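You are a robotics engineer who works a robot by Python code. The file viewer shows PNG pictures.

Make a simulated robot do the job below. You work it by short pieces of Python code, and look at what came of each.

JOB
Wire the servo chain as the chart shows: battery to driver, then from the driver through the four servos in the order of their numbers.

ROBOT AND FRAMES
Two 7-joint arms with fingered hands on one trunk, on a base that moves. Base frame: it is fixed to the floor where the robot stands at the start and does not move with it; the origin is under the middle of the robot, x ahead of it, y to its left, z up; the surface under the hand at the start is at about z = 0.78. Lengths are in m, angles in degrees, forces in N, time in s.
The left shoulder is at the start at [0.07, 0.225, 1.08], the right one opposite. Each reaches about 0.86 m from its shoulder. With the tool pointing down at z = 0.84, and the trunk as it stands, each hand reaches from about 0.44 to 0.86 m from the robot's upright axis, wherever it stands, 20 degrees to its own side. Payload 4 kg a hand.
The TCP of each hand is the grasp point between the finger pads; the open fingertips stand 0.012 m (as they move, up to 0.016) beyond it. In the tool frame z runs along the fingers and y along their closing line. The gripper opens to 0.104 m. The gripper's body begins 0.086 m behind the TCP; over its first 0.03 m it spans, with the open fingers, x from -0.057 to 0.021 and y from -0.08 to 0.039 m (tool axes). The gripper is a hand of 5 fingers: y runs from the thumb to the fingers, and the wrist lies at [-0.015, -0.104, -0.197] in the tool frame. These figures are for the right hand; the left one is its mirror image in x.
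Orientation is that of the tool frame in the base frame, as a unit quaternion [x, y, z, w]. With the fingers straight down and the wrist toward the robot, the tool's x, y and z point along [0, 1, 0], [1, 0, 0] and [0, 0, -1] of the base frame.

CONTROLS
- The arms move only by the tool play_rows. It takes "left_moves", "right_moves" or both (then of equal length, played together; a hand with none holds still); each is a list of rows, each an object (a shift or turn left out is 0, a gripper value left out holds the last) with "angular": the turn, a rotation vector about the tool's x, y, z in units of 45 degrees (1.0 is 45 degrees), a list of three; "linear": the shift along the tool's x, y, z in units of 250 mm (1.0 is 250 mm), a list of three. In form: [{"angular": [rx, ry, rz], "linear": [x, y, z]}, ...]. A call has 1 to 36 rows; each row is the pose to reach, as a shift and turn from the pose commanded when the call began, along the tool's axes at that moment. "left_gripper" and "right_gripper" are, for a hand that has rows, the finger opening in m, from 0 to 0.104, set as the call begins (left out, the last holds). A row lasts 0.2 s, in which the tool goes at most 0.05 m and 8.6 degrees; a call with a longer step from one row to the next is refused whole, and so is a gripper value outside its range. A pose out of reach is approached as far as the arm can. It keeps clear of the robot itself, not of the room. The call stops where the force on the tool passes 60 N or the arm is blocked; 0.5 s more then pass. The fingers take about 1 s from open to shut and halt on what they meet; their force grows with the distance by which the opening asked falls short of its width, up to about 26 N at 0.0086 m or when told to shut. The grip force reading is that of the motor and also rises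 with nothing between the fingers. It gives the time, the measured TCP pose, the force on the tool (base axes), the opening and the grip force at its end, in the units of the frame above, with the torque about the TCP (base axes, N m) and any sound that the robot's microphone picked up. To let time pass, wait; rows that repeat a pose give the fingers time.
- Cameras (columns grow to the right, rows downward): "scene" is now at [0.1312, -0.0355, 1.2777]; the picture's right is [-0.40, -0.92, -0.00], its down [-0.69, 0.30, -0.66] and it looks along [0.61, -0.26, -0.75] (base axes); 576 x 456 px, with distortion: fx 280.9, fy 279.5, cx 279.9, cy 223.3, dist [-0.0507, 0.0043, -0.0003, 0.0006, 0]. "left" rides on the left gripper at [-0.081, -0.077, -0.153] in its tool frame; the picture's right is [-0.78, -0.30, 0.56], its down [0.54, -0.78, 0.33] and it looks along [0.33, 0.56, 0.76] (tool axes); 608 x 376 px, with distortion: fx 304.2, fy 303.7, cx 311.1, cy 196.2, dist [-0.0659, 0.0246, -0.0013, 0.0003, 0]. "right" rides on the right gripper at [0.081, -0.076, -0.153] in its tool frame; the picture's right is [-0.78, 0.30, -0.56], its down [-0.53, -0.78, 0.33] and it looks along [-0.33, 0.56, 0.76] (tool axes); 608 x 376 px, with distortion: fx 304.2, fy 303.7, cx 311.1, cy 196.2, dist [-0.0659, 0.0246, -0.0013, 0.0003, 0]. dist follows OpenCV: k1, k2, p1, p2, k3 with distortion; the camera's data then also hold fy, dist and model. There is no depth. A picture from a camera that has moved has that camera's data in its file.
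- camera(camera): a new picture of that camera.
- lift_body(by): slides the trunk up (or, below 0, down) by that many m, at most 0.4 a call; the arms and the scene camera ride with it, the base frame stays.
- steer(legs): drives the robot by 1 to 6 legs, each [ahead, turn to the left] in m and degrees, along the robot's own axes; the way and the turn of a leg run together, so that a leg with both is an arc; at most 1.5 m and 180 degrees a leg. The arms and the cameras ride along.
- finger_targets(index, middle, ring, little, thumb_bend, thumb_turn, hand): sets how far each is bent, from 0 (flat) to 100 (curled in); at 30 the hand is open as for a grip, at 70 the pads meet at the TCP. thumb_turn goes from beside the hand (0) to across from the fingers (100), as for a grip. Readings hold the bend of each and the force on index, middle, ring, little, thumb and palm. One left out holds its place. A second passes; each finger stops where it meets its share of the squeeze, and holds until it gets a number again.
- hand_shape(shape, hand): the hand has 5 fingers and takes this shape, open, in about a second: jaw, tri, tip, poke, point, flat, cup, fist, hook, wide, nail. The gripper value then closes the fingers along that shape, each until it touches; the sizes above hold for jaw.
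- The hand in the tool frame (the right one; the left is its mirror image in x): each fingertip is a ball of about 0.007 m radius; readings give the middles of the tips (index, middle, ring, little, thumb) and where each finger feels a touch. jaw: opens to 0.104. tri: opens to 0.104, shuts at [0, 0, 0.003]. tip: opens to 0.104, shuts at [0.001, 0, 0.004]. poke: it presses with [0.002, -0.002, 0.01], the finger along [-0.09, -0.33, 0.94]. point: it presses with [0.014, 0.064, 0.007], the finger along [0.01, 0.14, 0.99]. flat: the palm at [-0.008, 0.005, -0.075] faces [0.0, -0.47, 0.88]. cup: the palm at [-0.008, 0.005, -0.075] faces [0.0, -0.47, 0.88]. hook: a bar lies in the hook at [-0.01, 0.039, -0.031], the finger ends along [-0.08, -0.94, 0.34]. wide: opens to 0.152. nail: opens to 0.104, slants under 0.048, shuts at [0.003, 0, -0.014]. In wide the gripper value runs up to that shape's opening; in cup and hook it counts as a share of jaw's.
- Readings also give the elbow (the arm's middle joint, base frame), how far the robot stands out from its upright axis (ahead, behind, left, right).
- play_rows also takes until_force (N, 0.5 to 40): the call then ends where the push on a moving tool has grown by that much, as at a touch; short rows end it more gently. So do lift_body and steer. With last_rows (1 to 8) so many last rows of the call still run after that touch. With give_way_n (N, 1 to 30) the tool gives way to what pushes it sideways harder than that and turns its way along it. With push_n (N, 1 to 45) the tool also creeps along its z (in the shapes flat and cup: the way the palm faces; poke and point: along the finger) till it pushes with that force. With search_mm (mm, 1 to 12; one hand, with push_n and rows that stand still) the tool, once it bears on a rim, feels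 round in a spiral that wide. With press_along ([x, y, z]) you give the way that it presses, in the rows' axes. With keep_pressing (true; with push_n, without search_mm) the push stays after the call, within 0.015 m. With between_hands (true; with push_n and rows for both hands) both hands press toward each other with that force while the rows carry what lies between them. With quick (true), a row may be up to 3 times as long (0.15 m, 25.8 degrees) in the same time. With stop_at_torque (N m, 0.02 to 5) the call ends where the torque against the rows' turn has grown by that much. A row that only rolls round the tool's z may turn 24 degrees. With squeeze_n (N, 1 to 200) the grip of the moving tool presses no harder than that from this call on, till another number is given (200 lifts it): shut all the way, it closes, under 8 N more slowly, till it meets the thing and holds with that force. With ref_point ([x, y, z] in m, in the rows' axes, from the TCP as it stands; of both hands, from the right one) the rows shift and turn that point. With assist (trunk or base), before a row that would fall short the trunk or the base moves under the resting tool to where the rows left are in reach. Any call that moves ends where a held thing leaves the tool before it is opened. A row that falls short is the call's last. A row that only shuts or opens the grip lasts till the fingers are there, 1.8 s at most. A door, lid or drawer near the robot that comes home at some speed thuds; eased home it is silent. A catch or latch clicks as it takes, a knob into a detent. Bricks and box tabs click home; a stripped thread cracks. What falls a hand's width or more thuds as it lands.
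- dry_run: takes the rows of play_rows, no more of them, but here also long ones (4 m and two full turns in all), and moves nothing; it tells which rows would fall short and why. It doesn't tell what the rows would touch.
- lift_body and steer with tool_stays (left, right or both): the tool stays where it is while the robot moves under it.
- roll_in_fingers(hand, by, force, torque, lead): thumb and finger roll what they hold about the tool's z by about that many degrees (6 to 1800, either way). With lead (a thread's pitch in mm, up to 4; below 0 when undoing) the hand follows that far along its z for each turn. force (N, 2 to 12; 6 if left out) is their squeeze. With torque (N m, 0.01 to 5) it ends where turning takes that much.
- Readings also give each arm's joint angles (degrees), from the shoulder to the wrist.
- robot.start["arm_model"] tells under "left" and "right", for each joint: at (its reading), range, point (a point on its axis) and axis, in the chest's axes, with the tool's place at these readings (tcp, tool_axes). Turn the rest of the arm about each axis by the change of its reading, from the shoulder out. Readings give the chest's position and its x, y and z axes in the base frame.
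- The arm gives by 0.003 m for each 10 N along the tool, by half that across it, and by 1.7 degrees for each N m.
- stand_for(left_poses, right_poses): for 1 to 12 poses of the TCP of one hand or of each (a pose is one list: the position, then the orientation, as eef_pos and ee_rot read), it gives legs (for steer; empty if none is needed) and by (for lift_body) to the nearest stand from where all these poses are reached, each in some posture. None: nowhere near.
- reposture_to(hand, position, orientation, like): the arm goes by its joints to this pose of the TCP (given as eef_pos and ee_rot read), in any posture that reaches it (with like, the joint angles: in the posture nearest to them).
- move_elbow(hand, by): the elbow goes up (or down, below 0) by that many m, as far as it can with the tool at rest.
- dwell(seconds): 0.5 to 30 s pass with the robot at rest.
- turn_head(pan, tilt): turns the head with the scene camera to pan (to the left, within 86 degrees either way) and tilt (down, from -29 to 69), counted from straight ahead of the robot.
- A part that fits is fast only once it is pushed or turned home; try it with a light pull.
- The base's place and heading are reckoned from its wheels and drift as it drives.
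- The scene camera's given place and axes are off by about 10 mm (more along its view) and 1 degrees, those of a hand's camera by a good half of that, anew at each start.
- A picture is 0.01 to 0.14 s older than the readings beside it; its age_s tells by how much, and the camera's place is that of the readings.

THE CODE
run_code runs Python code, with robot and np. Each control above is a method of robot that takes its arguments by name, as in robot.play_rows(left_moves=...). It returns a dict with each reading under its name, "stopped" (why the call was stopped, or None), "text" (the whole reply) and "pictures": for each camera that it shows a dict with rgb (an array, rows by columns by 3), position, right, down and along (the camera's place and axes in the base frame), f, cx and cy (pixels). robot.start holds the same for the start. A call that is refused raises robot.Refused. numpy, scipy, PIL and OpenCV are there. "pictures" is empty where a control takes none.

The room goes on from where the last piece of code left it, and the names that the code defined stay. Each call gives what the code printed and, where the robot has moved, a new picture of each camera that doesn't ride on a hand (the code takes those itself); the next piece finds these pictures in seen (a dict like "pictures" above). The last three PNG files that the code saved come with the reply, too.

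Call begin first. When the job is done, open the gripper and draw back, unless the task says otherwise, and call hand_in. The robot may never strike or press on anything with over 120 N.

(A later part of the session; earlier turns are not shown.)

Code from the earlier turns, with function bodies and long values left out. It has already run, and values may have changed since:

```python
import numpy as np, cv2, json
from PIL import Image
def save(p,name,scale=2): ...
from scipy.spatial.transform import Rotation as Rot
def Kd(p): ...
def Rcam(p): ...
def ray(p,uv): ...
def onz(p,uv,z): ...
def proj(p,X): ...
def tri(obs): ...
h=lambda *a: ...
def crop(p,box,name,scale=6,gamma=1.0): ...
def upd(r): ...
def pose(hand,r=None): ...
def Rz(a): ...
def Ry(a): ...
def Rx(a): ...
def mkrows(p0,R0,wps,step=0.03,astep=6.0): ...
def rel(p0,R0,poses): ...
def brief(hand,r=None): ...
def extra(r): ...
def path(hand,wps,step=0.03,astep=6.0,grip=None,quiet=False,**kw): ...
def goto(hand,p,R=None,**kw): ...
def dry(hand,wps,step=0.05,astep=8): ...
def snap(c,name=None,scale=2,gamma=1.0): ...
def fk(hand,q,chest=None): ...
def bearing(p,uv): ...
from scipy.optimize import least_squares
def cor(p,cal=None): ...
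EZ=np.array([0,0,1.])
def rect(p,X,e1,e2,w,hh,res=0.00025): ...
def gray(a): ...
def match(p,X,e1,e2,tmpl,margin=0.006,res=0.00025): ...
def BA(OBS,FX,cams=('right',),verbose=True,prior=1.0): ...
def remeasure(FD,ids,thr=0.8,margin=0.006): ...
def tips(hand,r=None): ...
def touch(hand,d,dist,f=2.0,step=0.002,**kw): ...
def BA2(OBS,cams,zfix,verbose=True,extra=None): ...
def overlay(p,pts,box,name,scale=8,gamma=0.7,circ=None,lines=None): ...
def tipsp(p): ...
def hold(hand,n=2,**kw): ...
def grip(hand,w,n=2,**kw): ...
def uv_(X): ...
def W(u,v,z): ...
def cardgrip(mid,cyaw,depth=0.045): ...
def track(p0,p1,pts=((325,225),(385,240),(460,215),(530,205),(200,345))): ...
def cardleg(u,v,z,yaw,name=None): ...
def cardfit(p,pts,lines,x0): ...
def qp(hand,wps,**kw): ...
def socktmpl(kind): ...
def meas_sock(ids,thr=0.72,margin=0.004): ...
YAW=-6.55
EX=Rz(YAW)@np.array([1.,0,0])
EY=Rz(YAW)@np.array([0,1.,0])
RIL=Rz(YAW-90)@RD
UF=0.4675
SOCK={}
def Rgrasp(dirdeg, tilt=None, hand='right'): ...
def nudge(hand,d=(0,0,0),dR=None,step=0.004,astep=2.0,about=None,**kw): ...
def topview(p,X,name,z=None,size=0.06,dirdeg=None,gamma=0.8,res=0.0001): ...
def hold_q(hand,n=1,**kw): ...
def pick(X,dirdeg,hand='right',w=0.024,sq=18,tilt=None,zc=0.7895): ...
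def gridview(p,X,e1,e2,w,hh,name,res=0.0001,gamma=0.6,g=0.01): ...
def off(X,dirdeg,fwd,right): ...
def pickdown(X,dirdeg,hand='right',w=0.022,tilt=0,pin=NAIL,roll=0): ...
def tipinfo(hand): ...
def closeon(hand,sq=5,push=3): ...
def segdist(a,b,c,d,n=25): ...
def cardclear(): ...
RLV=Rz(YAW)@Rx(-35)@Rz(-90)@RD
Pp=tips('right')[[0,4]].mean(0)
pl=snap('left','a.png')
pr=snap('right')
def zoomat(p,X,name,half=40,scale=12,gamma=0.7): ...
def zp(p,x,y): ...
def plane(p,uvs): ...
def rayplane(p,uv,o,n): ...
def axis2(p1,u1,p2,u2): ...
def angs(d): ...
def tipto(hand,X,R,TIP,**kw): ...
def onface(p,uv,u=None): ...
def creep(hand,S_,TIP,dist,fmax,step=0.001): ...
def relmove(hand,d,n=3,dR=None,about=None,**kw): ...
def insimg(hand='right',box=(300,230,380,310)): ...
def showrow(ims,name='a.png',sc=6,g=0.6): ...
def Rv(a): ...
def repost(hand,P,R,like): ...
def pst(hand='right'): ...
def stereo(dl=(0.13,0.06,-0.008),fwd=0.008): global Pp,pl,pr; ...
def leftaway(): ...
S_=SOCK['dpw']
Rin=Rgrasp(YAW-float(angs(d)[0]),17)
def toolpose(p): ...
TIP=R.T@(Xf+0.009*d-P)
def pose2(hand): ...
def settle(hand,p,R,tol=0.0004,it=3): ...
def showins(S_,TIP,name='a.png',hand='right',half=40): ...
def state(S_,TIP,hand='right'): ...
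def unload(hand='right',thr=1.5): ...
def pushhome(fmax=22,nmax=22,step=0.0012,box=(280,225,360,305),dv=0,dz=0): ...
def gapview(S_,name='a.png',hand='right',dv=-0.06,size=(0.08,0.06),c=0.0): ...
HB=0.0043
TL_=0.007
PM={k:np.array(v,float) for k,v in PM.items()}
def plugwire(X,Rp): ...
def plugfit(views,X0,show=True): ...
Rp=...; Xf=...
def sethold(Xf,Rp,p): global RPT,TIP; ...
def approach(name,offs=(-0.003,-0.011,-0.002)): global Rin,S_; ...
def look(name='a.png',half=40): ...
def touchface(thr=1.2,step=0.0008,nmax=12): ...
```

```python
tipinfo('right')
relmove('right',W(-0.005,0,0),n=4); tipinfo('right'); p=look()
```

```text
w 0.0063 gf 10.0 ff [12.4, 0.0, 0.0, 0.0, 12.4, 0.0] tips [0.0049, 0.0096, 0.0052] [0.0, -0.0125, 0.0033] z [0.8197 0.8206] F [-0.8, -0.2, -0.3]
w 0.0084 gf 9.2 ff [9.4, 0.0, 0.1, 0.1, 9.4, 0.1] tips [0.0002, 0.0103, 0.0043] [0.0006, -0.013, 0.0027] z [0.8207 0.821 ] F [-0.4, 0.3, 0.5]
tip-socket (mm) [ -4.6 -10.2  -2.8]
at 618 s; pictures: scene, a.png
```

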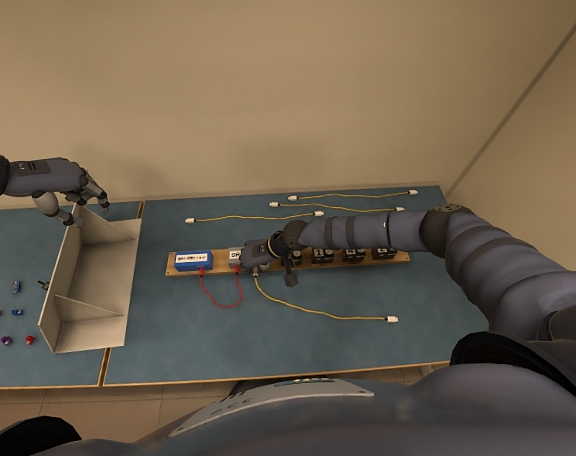

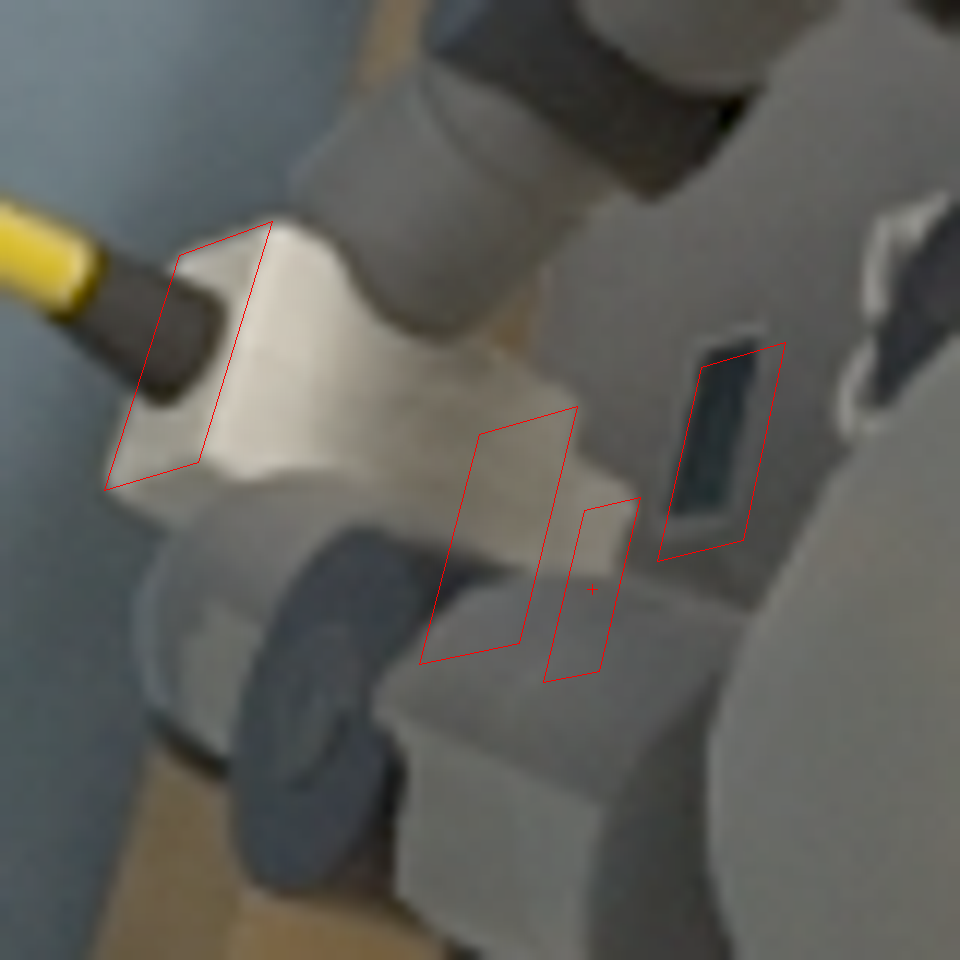

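```python
def align(p,sockpx,tippx=None,standoff=None):
    P,R=toolpose(p); T=P+R@TIP; so=(UF-T@EX) if standoff is None else standoff
    Xt=T if tippx is None else onface(p,zp(p,*tippx),T@EX)
    Xs=onface(p,zp(p,*sockpx),T@EX+so); dl=uv_(Xs-Xt); print('offset mm',(dl*1000).round(1)); return dl
dl=align(p,(714,428),(588,584),0.0034)
for k in range(3): relmove('right',W(0,dl[1]/3,dl[2]/3),n=1)
relmove('right',W(0.002,0,0),n=3)
ims=[insimg(box=(275,225,355,305))]
for k in range(5):
    relmove('right',W(0.0008,0,0),n=4); F=state(S_,TIP)
    if k==2: ims.append(insimg(box=(275,225,355,305)))
    if F[0]<-3: break
ims.append(insimg(box=(275,225,355,305))); showrow(ims,'b.png'); p=look()
```

```text
offset mm [ 3.4 10.6  3.7]
tip-sock [-1.5 -0.8  1.8] F [-0.3  0.   0.2] ff [9.1, 0.1, 0.0, 0.0, 9.1, 0.1] w 0.0075
tip-sock [-1.4 -1.   1.7] F [-0.1 -0.2 -0.4] ff [9.1, 0.1, 0.0, 0.0, 9.1, 0.0] w 0.0075
tip-sock [ 0.9 -1.   1.4] F [-0.4  0.1  0.3] ff [9.2, 0.0, 0.1, 0.0, 9.1, 0.0] w 0.0075
tip-sock [ 1.5 -0.4  1.8] F [-1.8  0.1  0.4] ff [13.0, 0.0, 0.1, 0.0, 12.6, 0.0] w 0.0069
tip-sock [ 1.5 -1.2  1.5] F [-1.   0.9 -1. ] ff [10.1, 0.0, 0.0, 0.0, 9.0, 0.0] w 0.0068
tip-socket (mm) [ 1.5 -1.2  1.5]
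at 626 s; pictures: scene, b.png, a.png
```

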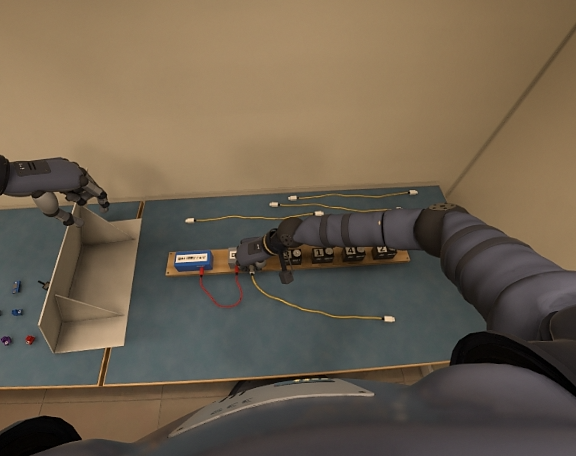

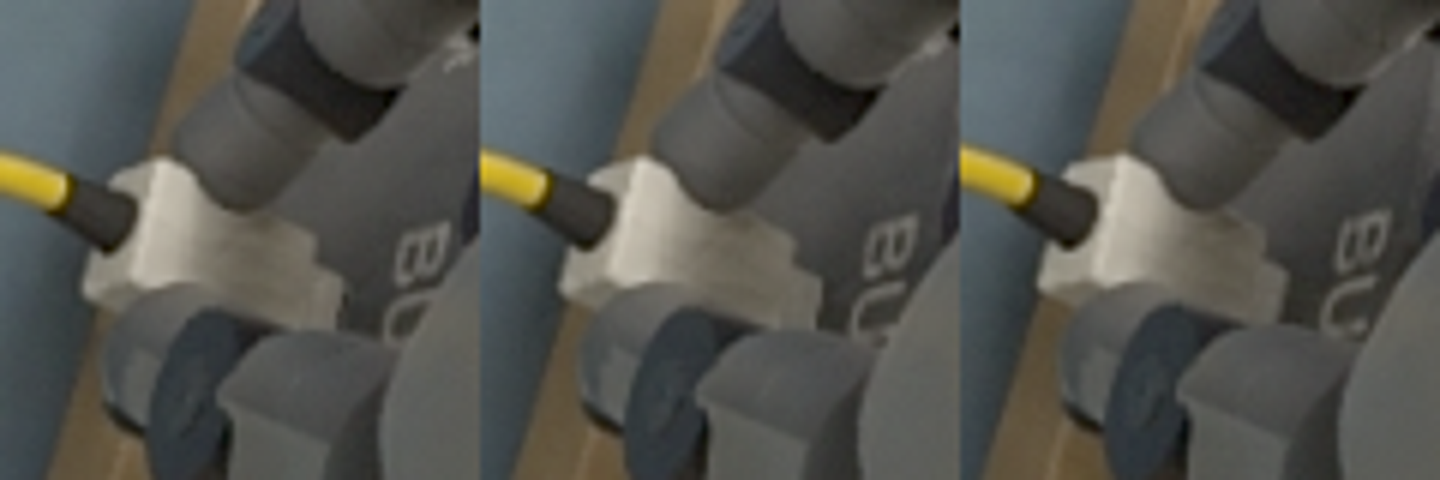

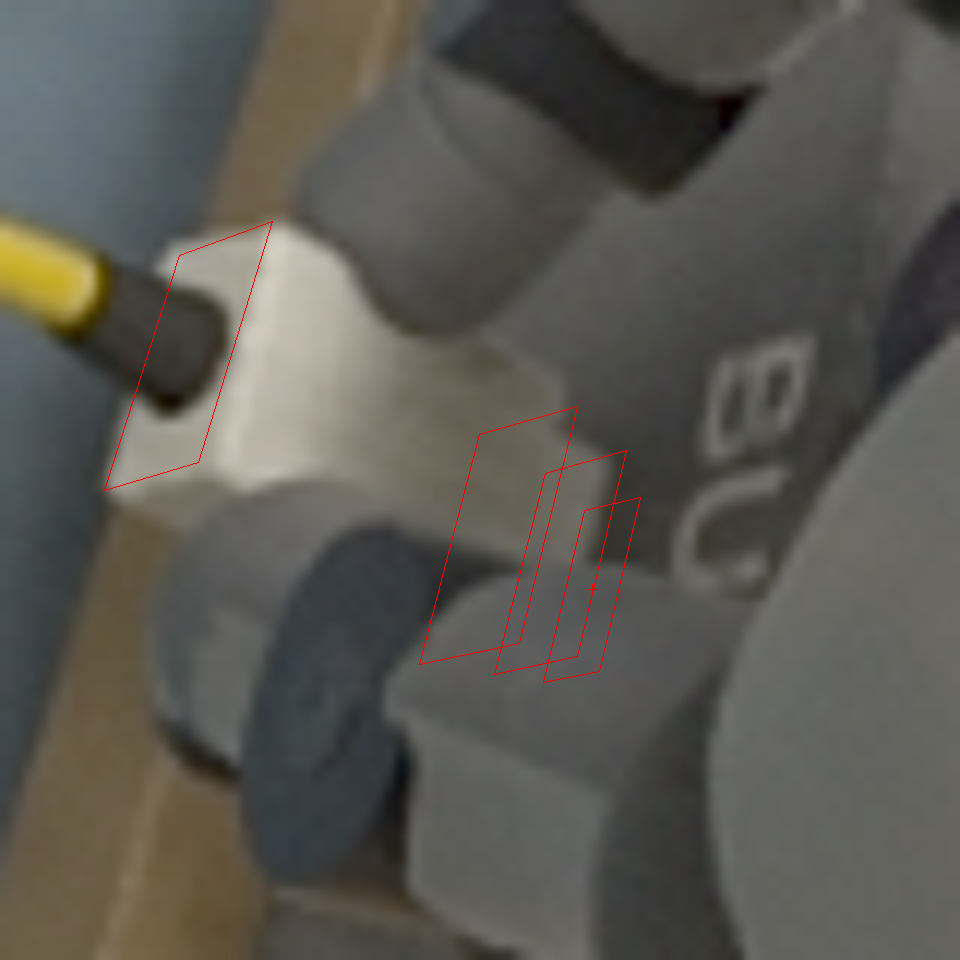

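```python
def pushin(nmax=8,fmax=7,step=0.001,gain=0.0003,box=(275,225,355,305)):
    ims=[insimg(box=box)]; F=uv_(hold_q('right',4)['right_mean force']); heard=False
    for k in range(nmax):
        c=np.clip(gain*np.where(abs(F[1:])>0.5,F[1:],0),-0.0004,0.0004)
        r=relmove('right',W(step,*c),n=4); F=state(S_,TIP)
        if k==nmax//2: ims.append(insimg(box=box))
        if 'heard' in r['text']: heard=True; break
        if F[0]<-fmax or r['stopped'] or r['right_finger forces'][0]<3: break
    ims.append(insimg(box=box)); showrow(ims,'b.png'); return heard
relmove('right',W(0,0.0006,-0.0007),n=2)
pushin(6,6); p=look()
```

```text
tip-sock [1.3 0.8 1.5] F [-2.5  0.3  0.3] ff [15.5, 0.1, 0.0, 0.0, 14.5, 0.1] w 0.0067
tip-sock [ 3.  -0.3  1.1] F [-2.4  0.2  0.5] ff [18.7, 0.1, 0.0, 0.0, 18.7, 0.1] w 0.0065
tip-sock [ 3.8  0.  -0.4] F [-3.6 -0.4  0.9] ff [19.0, 0.0, 0.1, 0.0, 19.0, 0.0] w 0.0063
tip-sock [ 3.9 -0.1  1. ] F [-4.1  0.3  0.8] ff [19.5, 0.0, 0.0, 0.1, 18.8, 0.0] w 0.0063
tip-sock [4.3 0.  2.9] F [-5.2 -0.   1. ] ff [19.1, 0.0, 0.0, 0.0, 19.0, 0.1] w 0.0063
tip-sock [ 3.2 -0.8  2.2] F [-6.8 -0.5  2. ] ff [19.1, 0.1, 0.0, 0.0, 19.4, 0.0] w 0.0063
tip-socket (mm) [ 3.2 -0.8  2.2]
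at 634 s; pictures: scene, b.png, a.png
```

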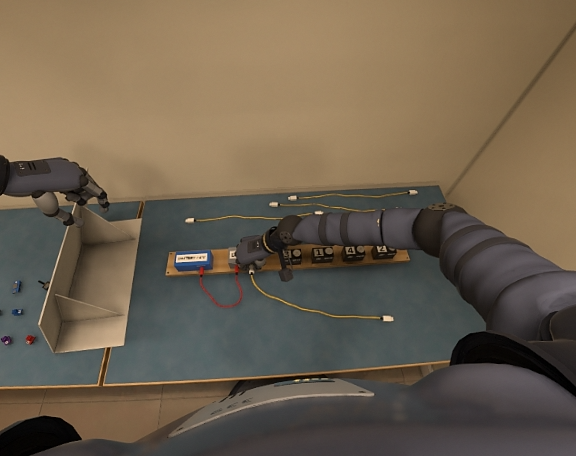

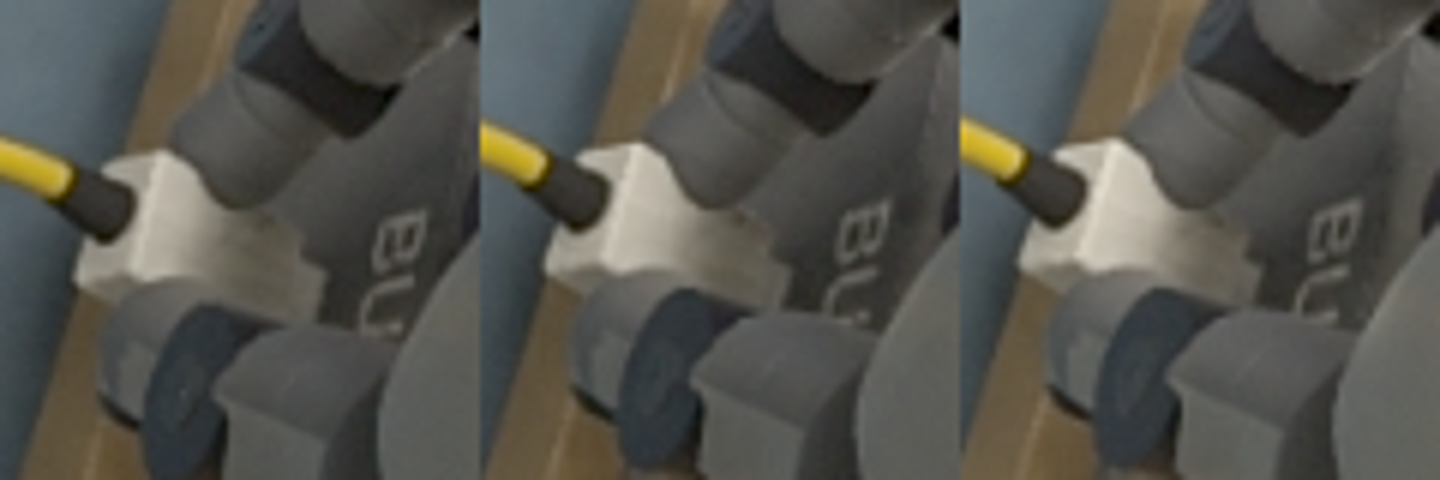

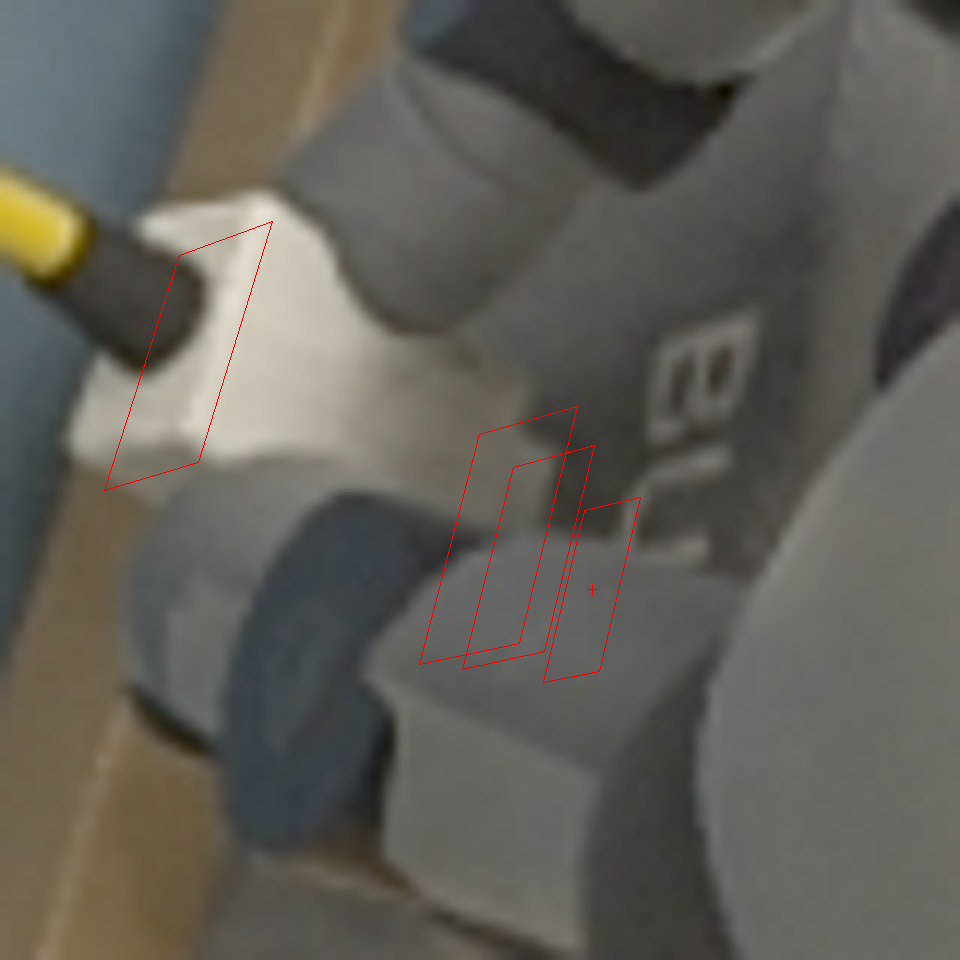

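```python
def plugfit1(p,pk,tipprior=None):
    P,R=toolpose(p); Rp0=R@RPT; X0=P+R@TIP-Rp0@PM['tip']; q=cor(p); v=(X0-q['position']);v/=np.linalg.norm(v)
    def f(x):
        Rp=Rz(YAW)@Rot.from_euler('ZYX',x[3:6]).as_matrix()
        res=[(proj(q,[x[:3]+Rp@PM[n] for n in pk])-np.array([zp(p,*uv) for uv in pk.values()])).ravel()/0.5]
        pinch=x[:3]+Rp@np.array([-0.015,0,0.003]); res.append([(R.T@(pinch-(X0+Rp0@np.array([-0.015,0,0.003]))))[1]/0.001]); res.append([x[5]/0.1])
        return np.concatenate(res)
    s=least_squares(f,np.r_[X0,0,0,0],x_scale=[.001]*3+[.03]*3,loss='soft_l1',f_scale=2); x=s.x; Rp=Rz(YAW)@Rot.from_euler('ZYX',x[3:6]).as_matrix()
    print('front-sock',(uv_(x[:3]-S_)*1000).round(1),'yaw,pitch(up),roll',(np.degrees(x[3:6])*[1,-1,1]).round(1),'rms',(0.5*np.sqrt((s.fun[:-2]**2).mean())).round(2))
    x0,y0,sc=p['z']; n=960//sc; overlay(p,[],(x0,y0,x0+n,y0+n),'a.png',sc,0.7,lines=plugwire(x[:3],Rp)); return x[:3],Rp
plugfit1(p,dict(rtl=(260,190),rtr=(183,437),rbr=(66,442),ftl=(532,378),relief=(62,252),rbl=(140,212)));
```

```text
front-sock [-7.9 -0.8  2.2] yaw,pitch(up),roll [ 1.3 -9.   1.4] rms 0.31
at 634 s; pictures: a.png
```

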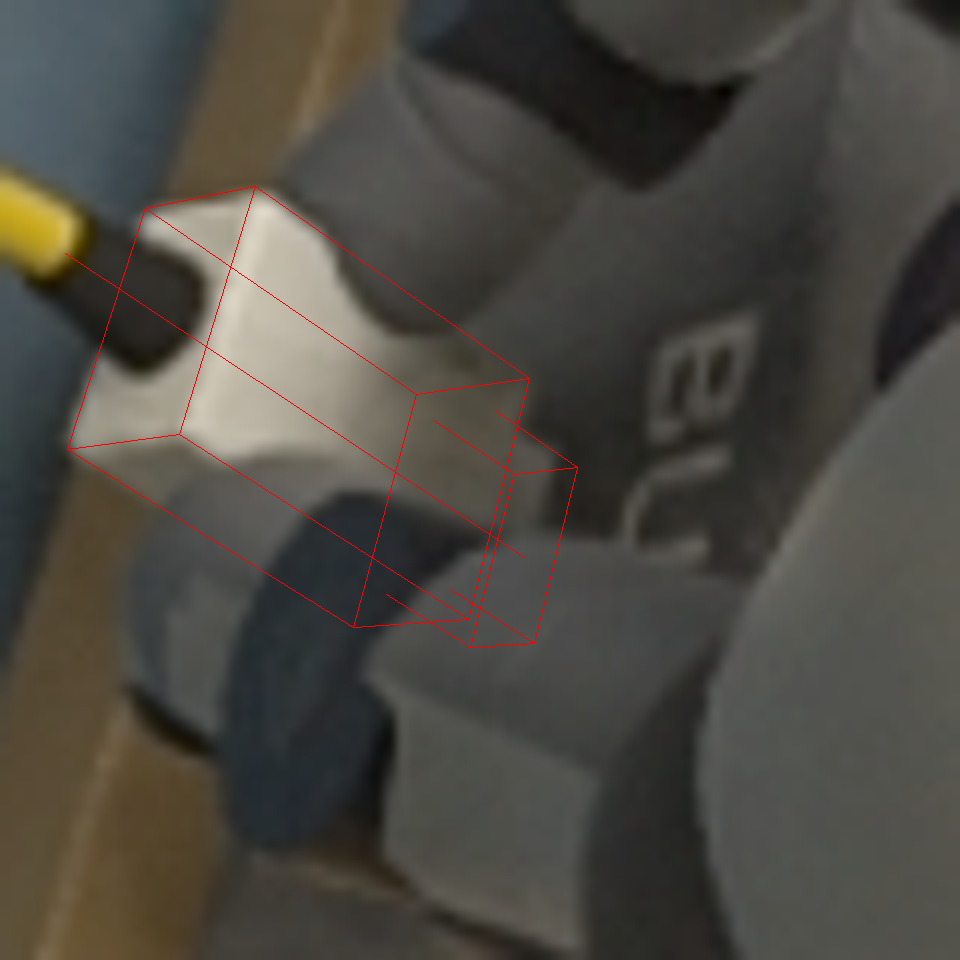

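```python
ims=[]
for k in range(4):
    relmove('right',W(0.0002,0.0001,-0.001),n=4); state(S_,TIP)
    if k: ims.append(insimg(box=(275,225,355,305)))
showrow(ims,'b.png'); p=look()
```

```text
tip-sock [4.7 0.1 0.6] F [-7.7 -0.6  2.3] ff [19.3, 0.1, 0.0, 0.1, 19.9, 0.1] w 0.0059
tip-sock [5.9 0.9 1.2] F [-8.  -1.5  2.3] ff [19.2, 0.0, 0.0, 0.1, 20.4, 0.1] w 0.0059
tip-sock [ 4.8 -1.  -0.3] F [-8.4 -1.4  3. ] ff [19.4, 0.0, 0.0, 0.0, 20.5, 0.0] w 0.0059
tip-sock [ 4.8 -1.2 -0.4] F [-8.3 -1.6  2.7] ff [20.3, 0.1, 0.0, 0.0, 21.6, 0.0] w 0.0064
tip-socket (mm) [ 4.8 -1.2 -0.4]
at 638 s; pictures: scene, b.png, a.png
```

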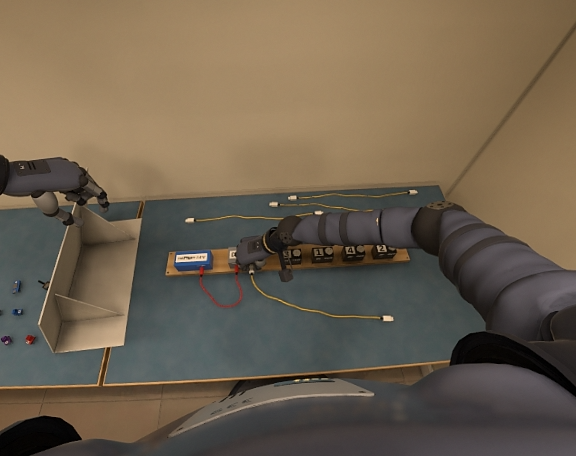

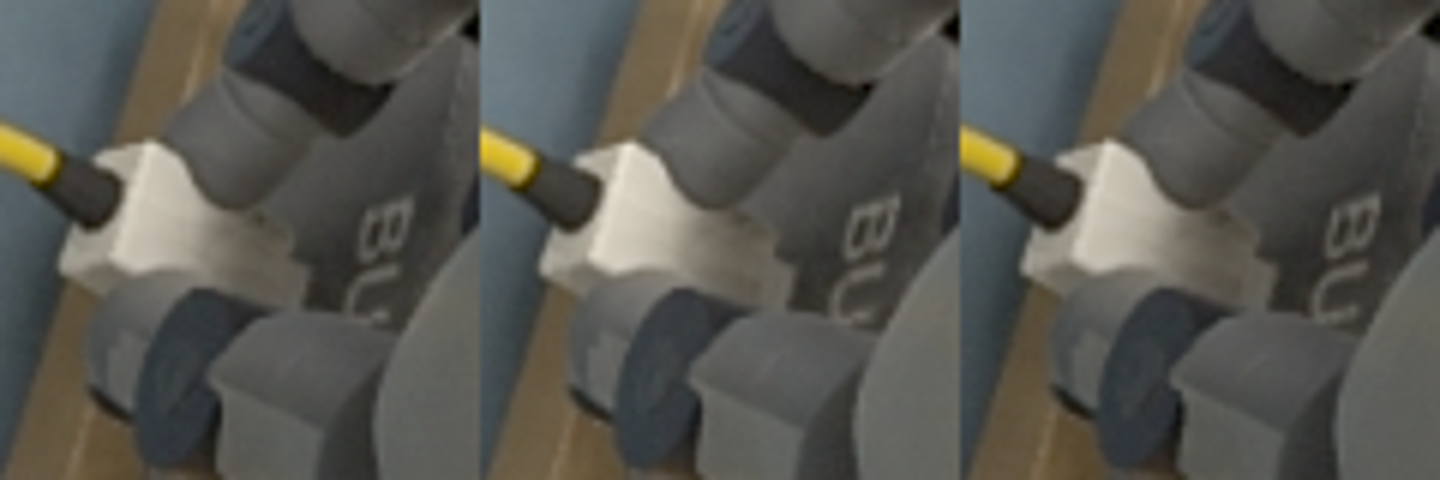

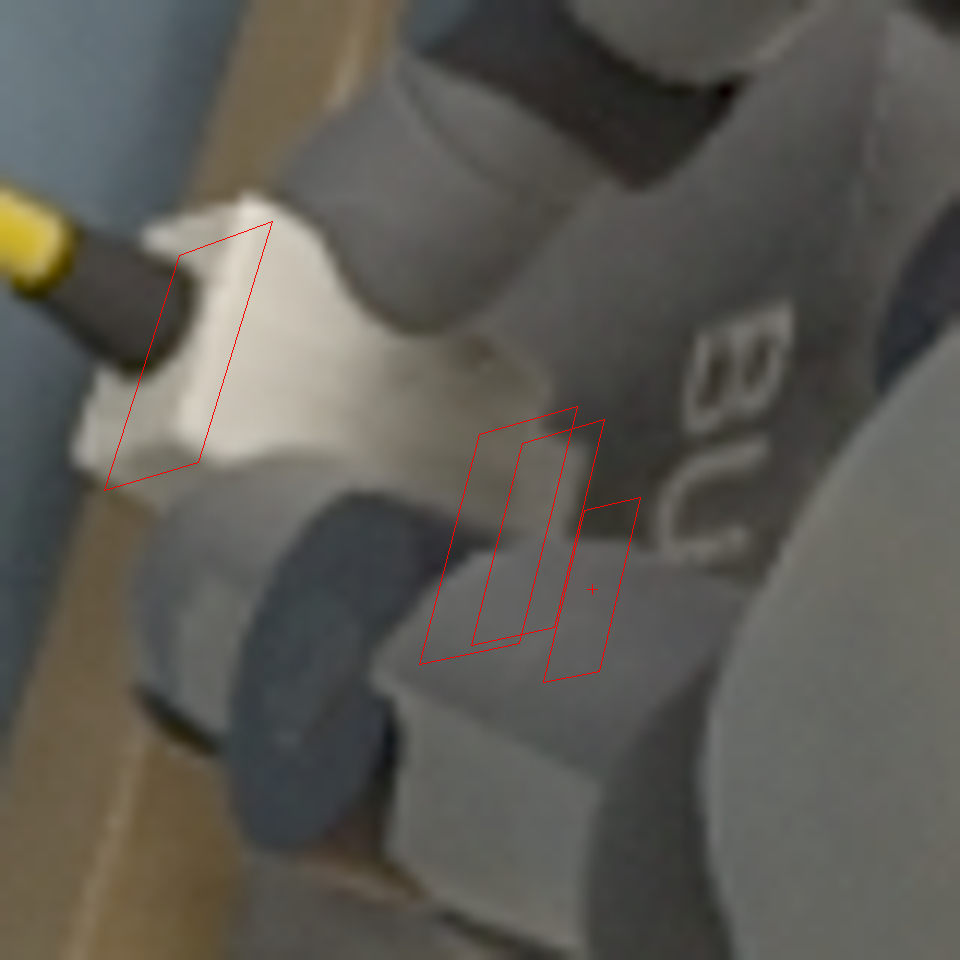

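```python
def sideview(S_,name='c.png',dv=0.075):
    v=S_@EY
    qp('left',[(W(0.50,max(v+0.20,0.1),1.04),RIL)]); 
    qp('left',[(W(0.535,v+dv,0.868),RLV)]); print('card clear',cardclear()); hold_q('left',2)
    p=snap('left'); zoomat(p,S_-0.01*EX,name); return p
pl=sideview(S_,'a.png'); gridview(pl,S_-0.012*EX,EX,-EZ,0.07,0.05,'b.png'); state(S_,TIP)
```

```text
>> left hand out of reach, approached as far as the arm can: row 8 (row 8: the arm is stretched; short by 0.027 m and 4.0 degrees) | left joints allow a turn about the tool's z of: [0.0, -100.0]
left t 642.2 pos [0.5468, 0.1024, 0.8919] rot [0.964, -0.056, -0.014, 0.261] F [0.2, 0.5, -0.1] T [-0.01, 0.0, 0.02] w 0.0289 gf 0.0 ff [0.0, 0.0, 0.0, 0.0, 0.0, 0.1] q [50.9, 11.5, -63.1, 13.3, 131.1, -82.7, -122.9] elb [0.33, 0.2725, 1.1821] chest 1.3821 stopped None

card clear 0.075
tip-sock [ 6.  -0.2 -0.8] F [-7.  -1.6  2.8] ff [19.5, 0.0, 0.0, 0.0, 21.4, 0.0] w 0.0063
at 643 s; pictures: scene, a.png, b.png
```

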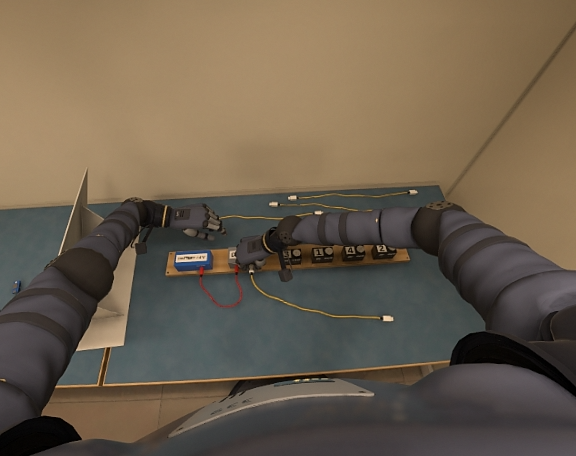

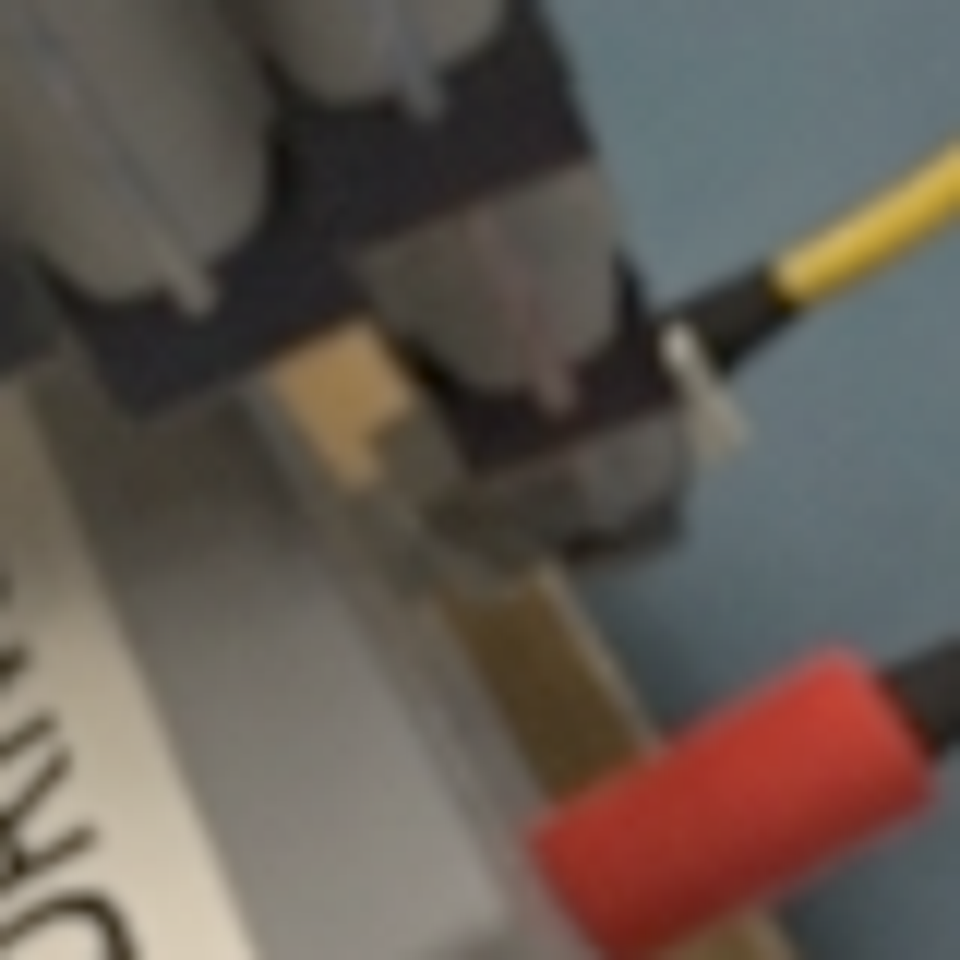

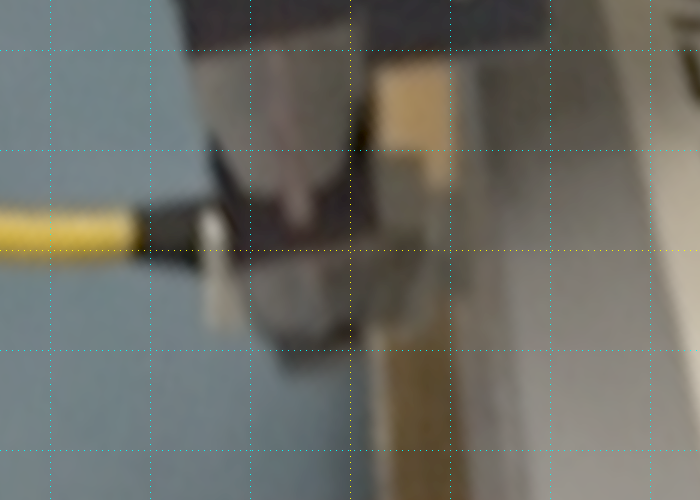

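```python
hold_q('right',3,squeeze_n=24)
ims=[];heard=False
for k in range(12):
    r=relmove('right',W(0.001,-0.0001,-0.0001),n=3); F=state(S_,TIP)
    if k%4==3: ims.append(insimg(box=(275,225,355,305)))
    if 'heard' in r['text']: heard=True; break
    if F[0]<-16 or r['stopped'] or r['right_finger forces'][0]<3: break
ims.append(insimg(box=(275,225,355,305))); showrow(ims,'a.png')
pl=snap('left'); gridview(pl,S_-0.012*EX,EX,-EZ,0.07,0.05,'b.png');
```

```text
tip-sock [ 7.  -0.7 -1.4] F [-8.4 -1.3  2.6] ff [23.9, 0.0, 0.0, 0.1, 25.1, 0.0] w 0.0061
tip-sock [ 7.1 -0.1 -1.5] F [-10.   -1.9   3.6] ff [23.7, 0.1, 0.0, 0.1, 25.5, 0.1] w 0.0061
['heard: snap']
tip-sock [10.4 -0.1 -1. ] F [-7.8 -2.1  2.5] ff [23.5, 0.0, 0.0, 0.0, 24.8, 0.0] w 0.0062
at 647 s; pictures: scene, a.png, b.png
```

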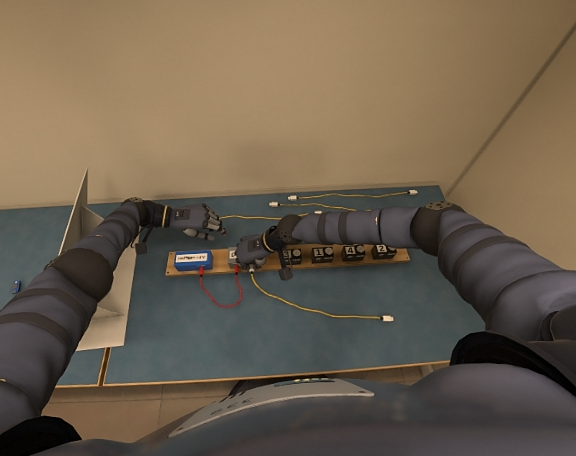

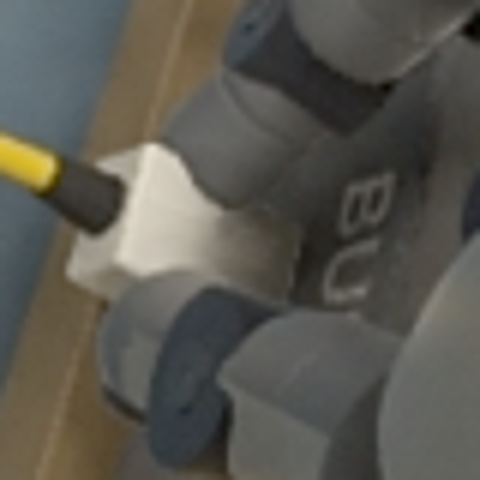

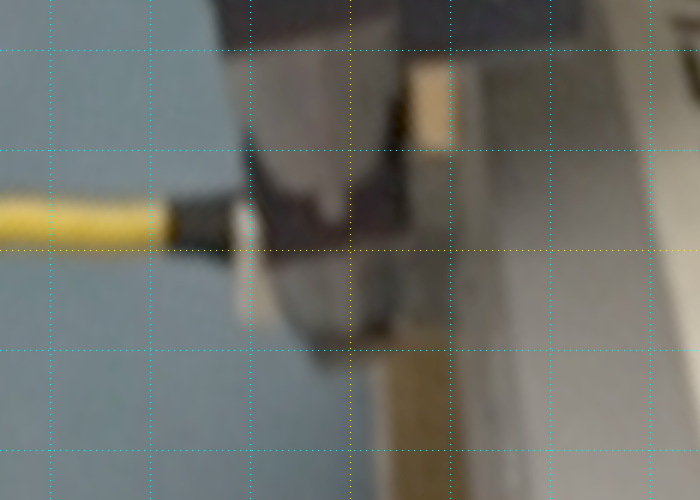

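```python
def finish(wopen=0.022,dvopen=0.0):
    for k in range(5):
        r=relmove('right',W(0.001,0,0),n=3); F=uv_(r['right_mean force'])
        if F[0]<-11.5: break
    print('pressed',F.round(1)); unload()
    for k in range(5):
        r=relmove('right',W(-0.001,0,0),n=3); F=uv_(r['right_mean force'])
        if F[0]>2.2: break
    print('pull',F.round(1),r['right_finger forces'])
    relmove('right',W(0.002,0,0),n=2)
    relmove('right',W(0,dvopen,0),n=4,right_gripper=wopen); tipinfo('right')
    nudge('right',W(-0.002,0,0.015),step=0.004); nudge('right',W(0,0,0.04),step=0.015)
finish(); leftaway()
p,_=gapview(S_); save(p,'b.png')
```

```text
pressed [-10.8  -0.8   2. ]
unloaded 8 [ 0.3 -0.7  0.9] [23.2, 0.0, 0.0, 0.0, 23.7, 0.0]
pull [ 3.3 -0.5  0.3] [23.3, 0.0, 0.0, 0.0, 24.1, 0.0]
w 0.0195 gf 0.0 ff [0.0, 0.1, 0.1, 0.0, 0.1, 0.0] tips [0.0009, 0.0189, 0.0039] [-0.0001, -0.0184, 0.002] z [0.8227 0.8226] F [-0.1, 1.0, -0.2]
at 669 s; pictures: scene, a.png, b.png
```

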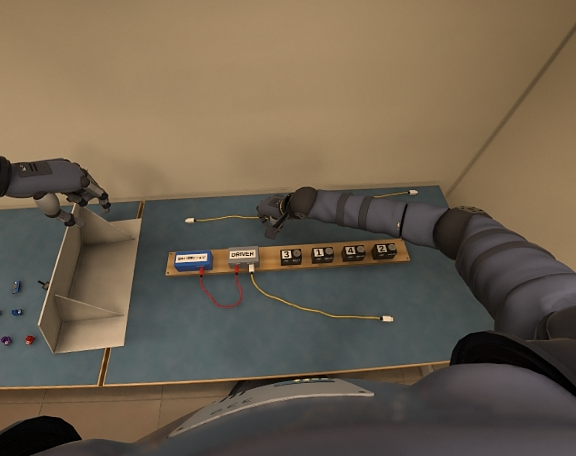

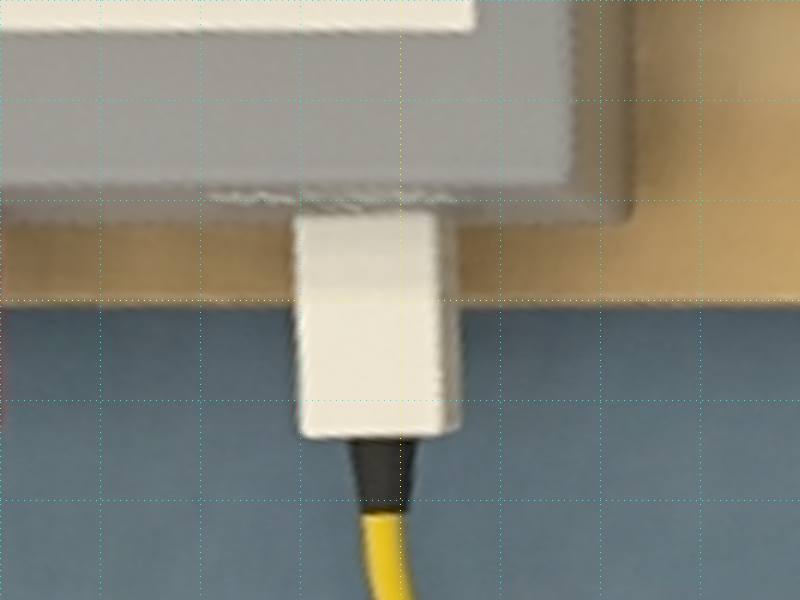

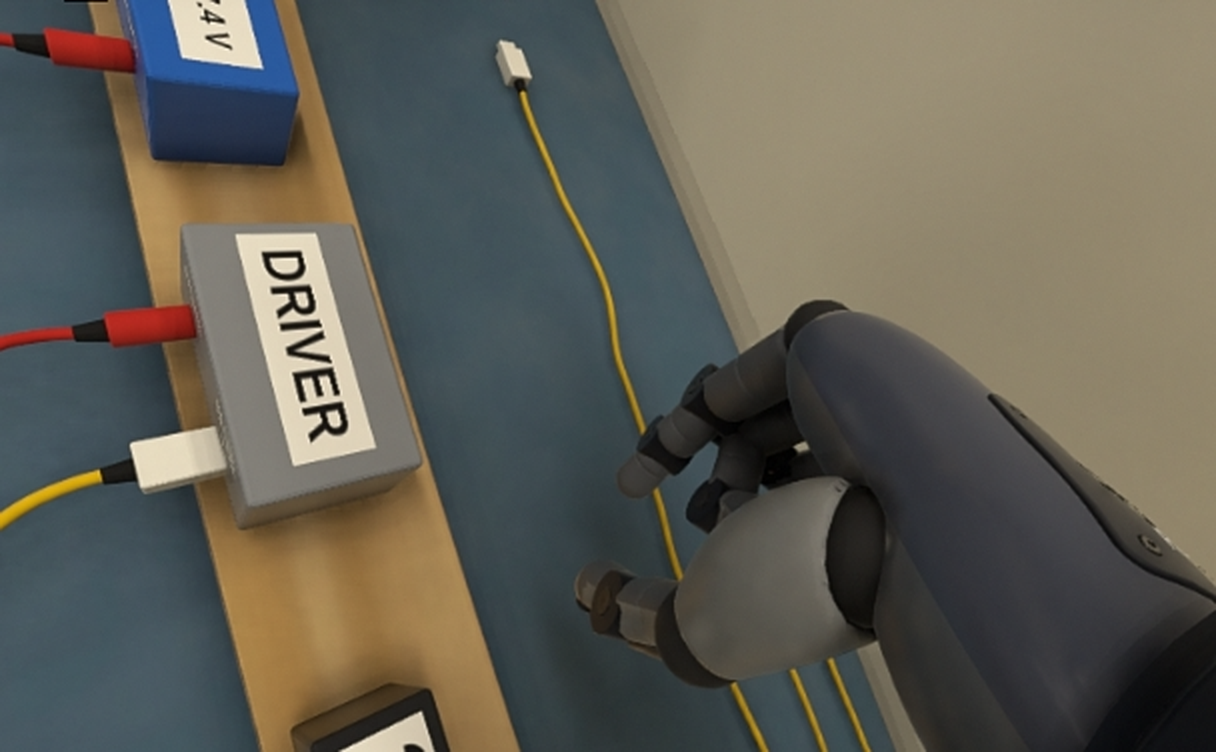

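```python
from scipy.optimize import minimize
BODY=[PM[a+b+c] for a in 'fr' for b in 'tb' for c in 'lr']; TONG=[PM[a+b+c] for a in 'TB' for b in 'tb' for c in 'lr']
def findplug(p,X0,dir0=None,name='b.png',rad=45):
    q=cor(p); uv=proj(q,np.r_[X0[:2],0.787])[0]; x0,y0=int(uv[0]-rad),int(uv[1]-rad); x0=max(x0,0);y0=max(y0,0)
    a=p['rgb'][y0:y0+2*rad,x0:x0+2*rad].astype(np.float32); s=4
    a=cv2.resize(a,None,fx=s,fy=s,interpolation=cv2.INTER_CUBIC)
    R_,G_,B_=a[...,0],a[...,1],a[...,2]
    bg=np.median(R_); m=((R_>bg*1.25+8)&(B_>0.62*R_)&(R_>B_)).astype(np.uint8)
    m=cv2.morphologyEx(m,cv2.MORPH_OPEN,np.ones((7,7),np.uint8))
    n,lab,stt,cen=cv2.connectedComponentsWithStats(m)
    br=[(np.percentile(R_[lab==k],80) if stt[k,4]>1500 else 0) for k in range(1,n)]
    k=1+int(np.argmax(br)); m=(lab==k).astype(np.float32)
    c=onz(q,(x0+(cen[k][0]+0.5)/s-0.5,y0+(cen[k][1]+0.5)/s-0.5),0.787)
    mb=cv2.GaussianBlur(m,(0,0),3)
    def pose_(x): 
        Rp=Rz(x[2]); return np.array([x[0]/1000,x[1]/1000,0.782+HB])+Rp@np.array([0.011,0,0]),Rp
    def cost(x):
        X,Rp=pose_(x); im=np.zeros(m.shape,np.uint8)
        for part in (BODY,TONG):
            u=(proj(q,[X+Rp@v for v in part])-[x0,y0]+0.5)*s-0.5
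            cv2.fillConvexPoly(im,cv2.convexHull((u*16).astype(np.int32)),255,cv2.LINE_AA,4)
        return ((cv2.GaussianBlur(im.astype(np.float32)/255,(0,0),3)-mb)**2).sum()
    best=None
    for d0 in ([dir0-25,dir0,dir0+25] if dir0 is not None else range(-180,180,30)):
        xi=np.array([c[0]*1000,c[1]*1000,d0],float)
        r=minimize(cost,xi,method='Nelder-Mead',options=dict(initial_simplex=np.vstack([xi,xi+np.diag([2,2,10])]),xatol=0.05,fatol=0.5))
        if best is None or r.fun<best.fun: best=r
    X,Rp=pose_(best.x); print('centre',uv_(np.r_[best.x[:2]/1000,0]),'dir',round(best.x[2],1),'cost',round(best.fun/m.sum(),3))
    overlay(p,[],(x0,y0,x0+2*rad,y0+2*rad),name,8,0.8,lines=plugwire(X,Rp))
    return np.r_[best.x[:2]/1000,0.787],float(best.x[2])
def hoverfind(X,dirdeg,via=None,hz=0.04):
    X=np.r_[X[:2],0.787]
    qp('right',(via or [])+[(X+[0,0,0.09],Rgrasp(dirdeg,10)),(X+[0,0,hz+0.003],None)],grip=0.04); hold_q('right',2); brief('right')
    p=snap('right','a.png'); return findplug(p,X,dirdeg)
s=snap('scene'); X=onz(s,(387,319),0.777); print(uv_(X))
Xc,dr=hoverfind(X,-100)
```

```text
[ 0.2888 -0.3045  0.777 ]
right t 673.0 pos [0.2533, -0.3352, 0.8351] rot [0.762, 0.641, -0.069, 0.056] F [0.1, 1.0, 0.6] T [0.05, 0.0, 0.0] w 0.0366 gf 0.1 ff [0.1, 0.0, 0.1, 0.0, 0.1, 0.0] q [-2.1, 66.1, -71.4, 117.0, -24.3, -64.1, 100.5] elb [0.0683, -0.5205, 1.2308] chest 1.3825 stopped None
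centre [ 0.2916 -0.2974  0.    ] dir -103.1 cost 0.055
at 673 s; pictures: scene, a.png, b.png
```

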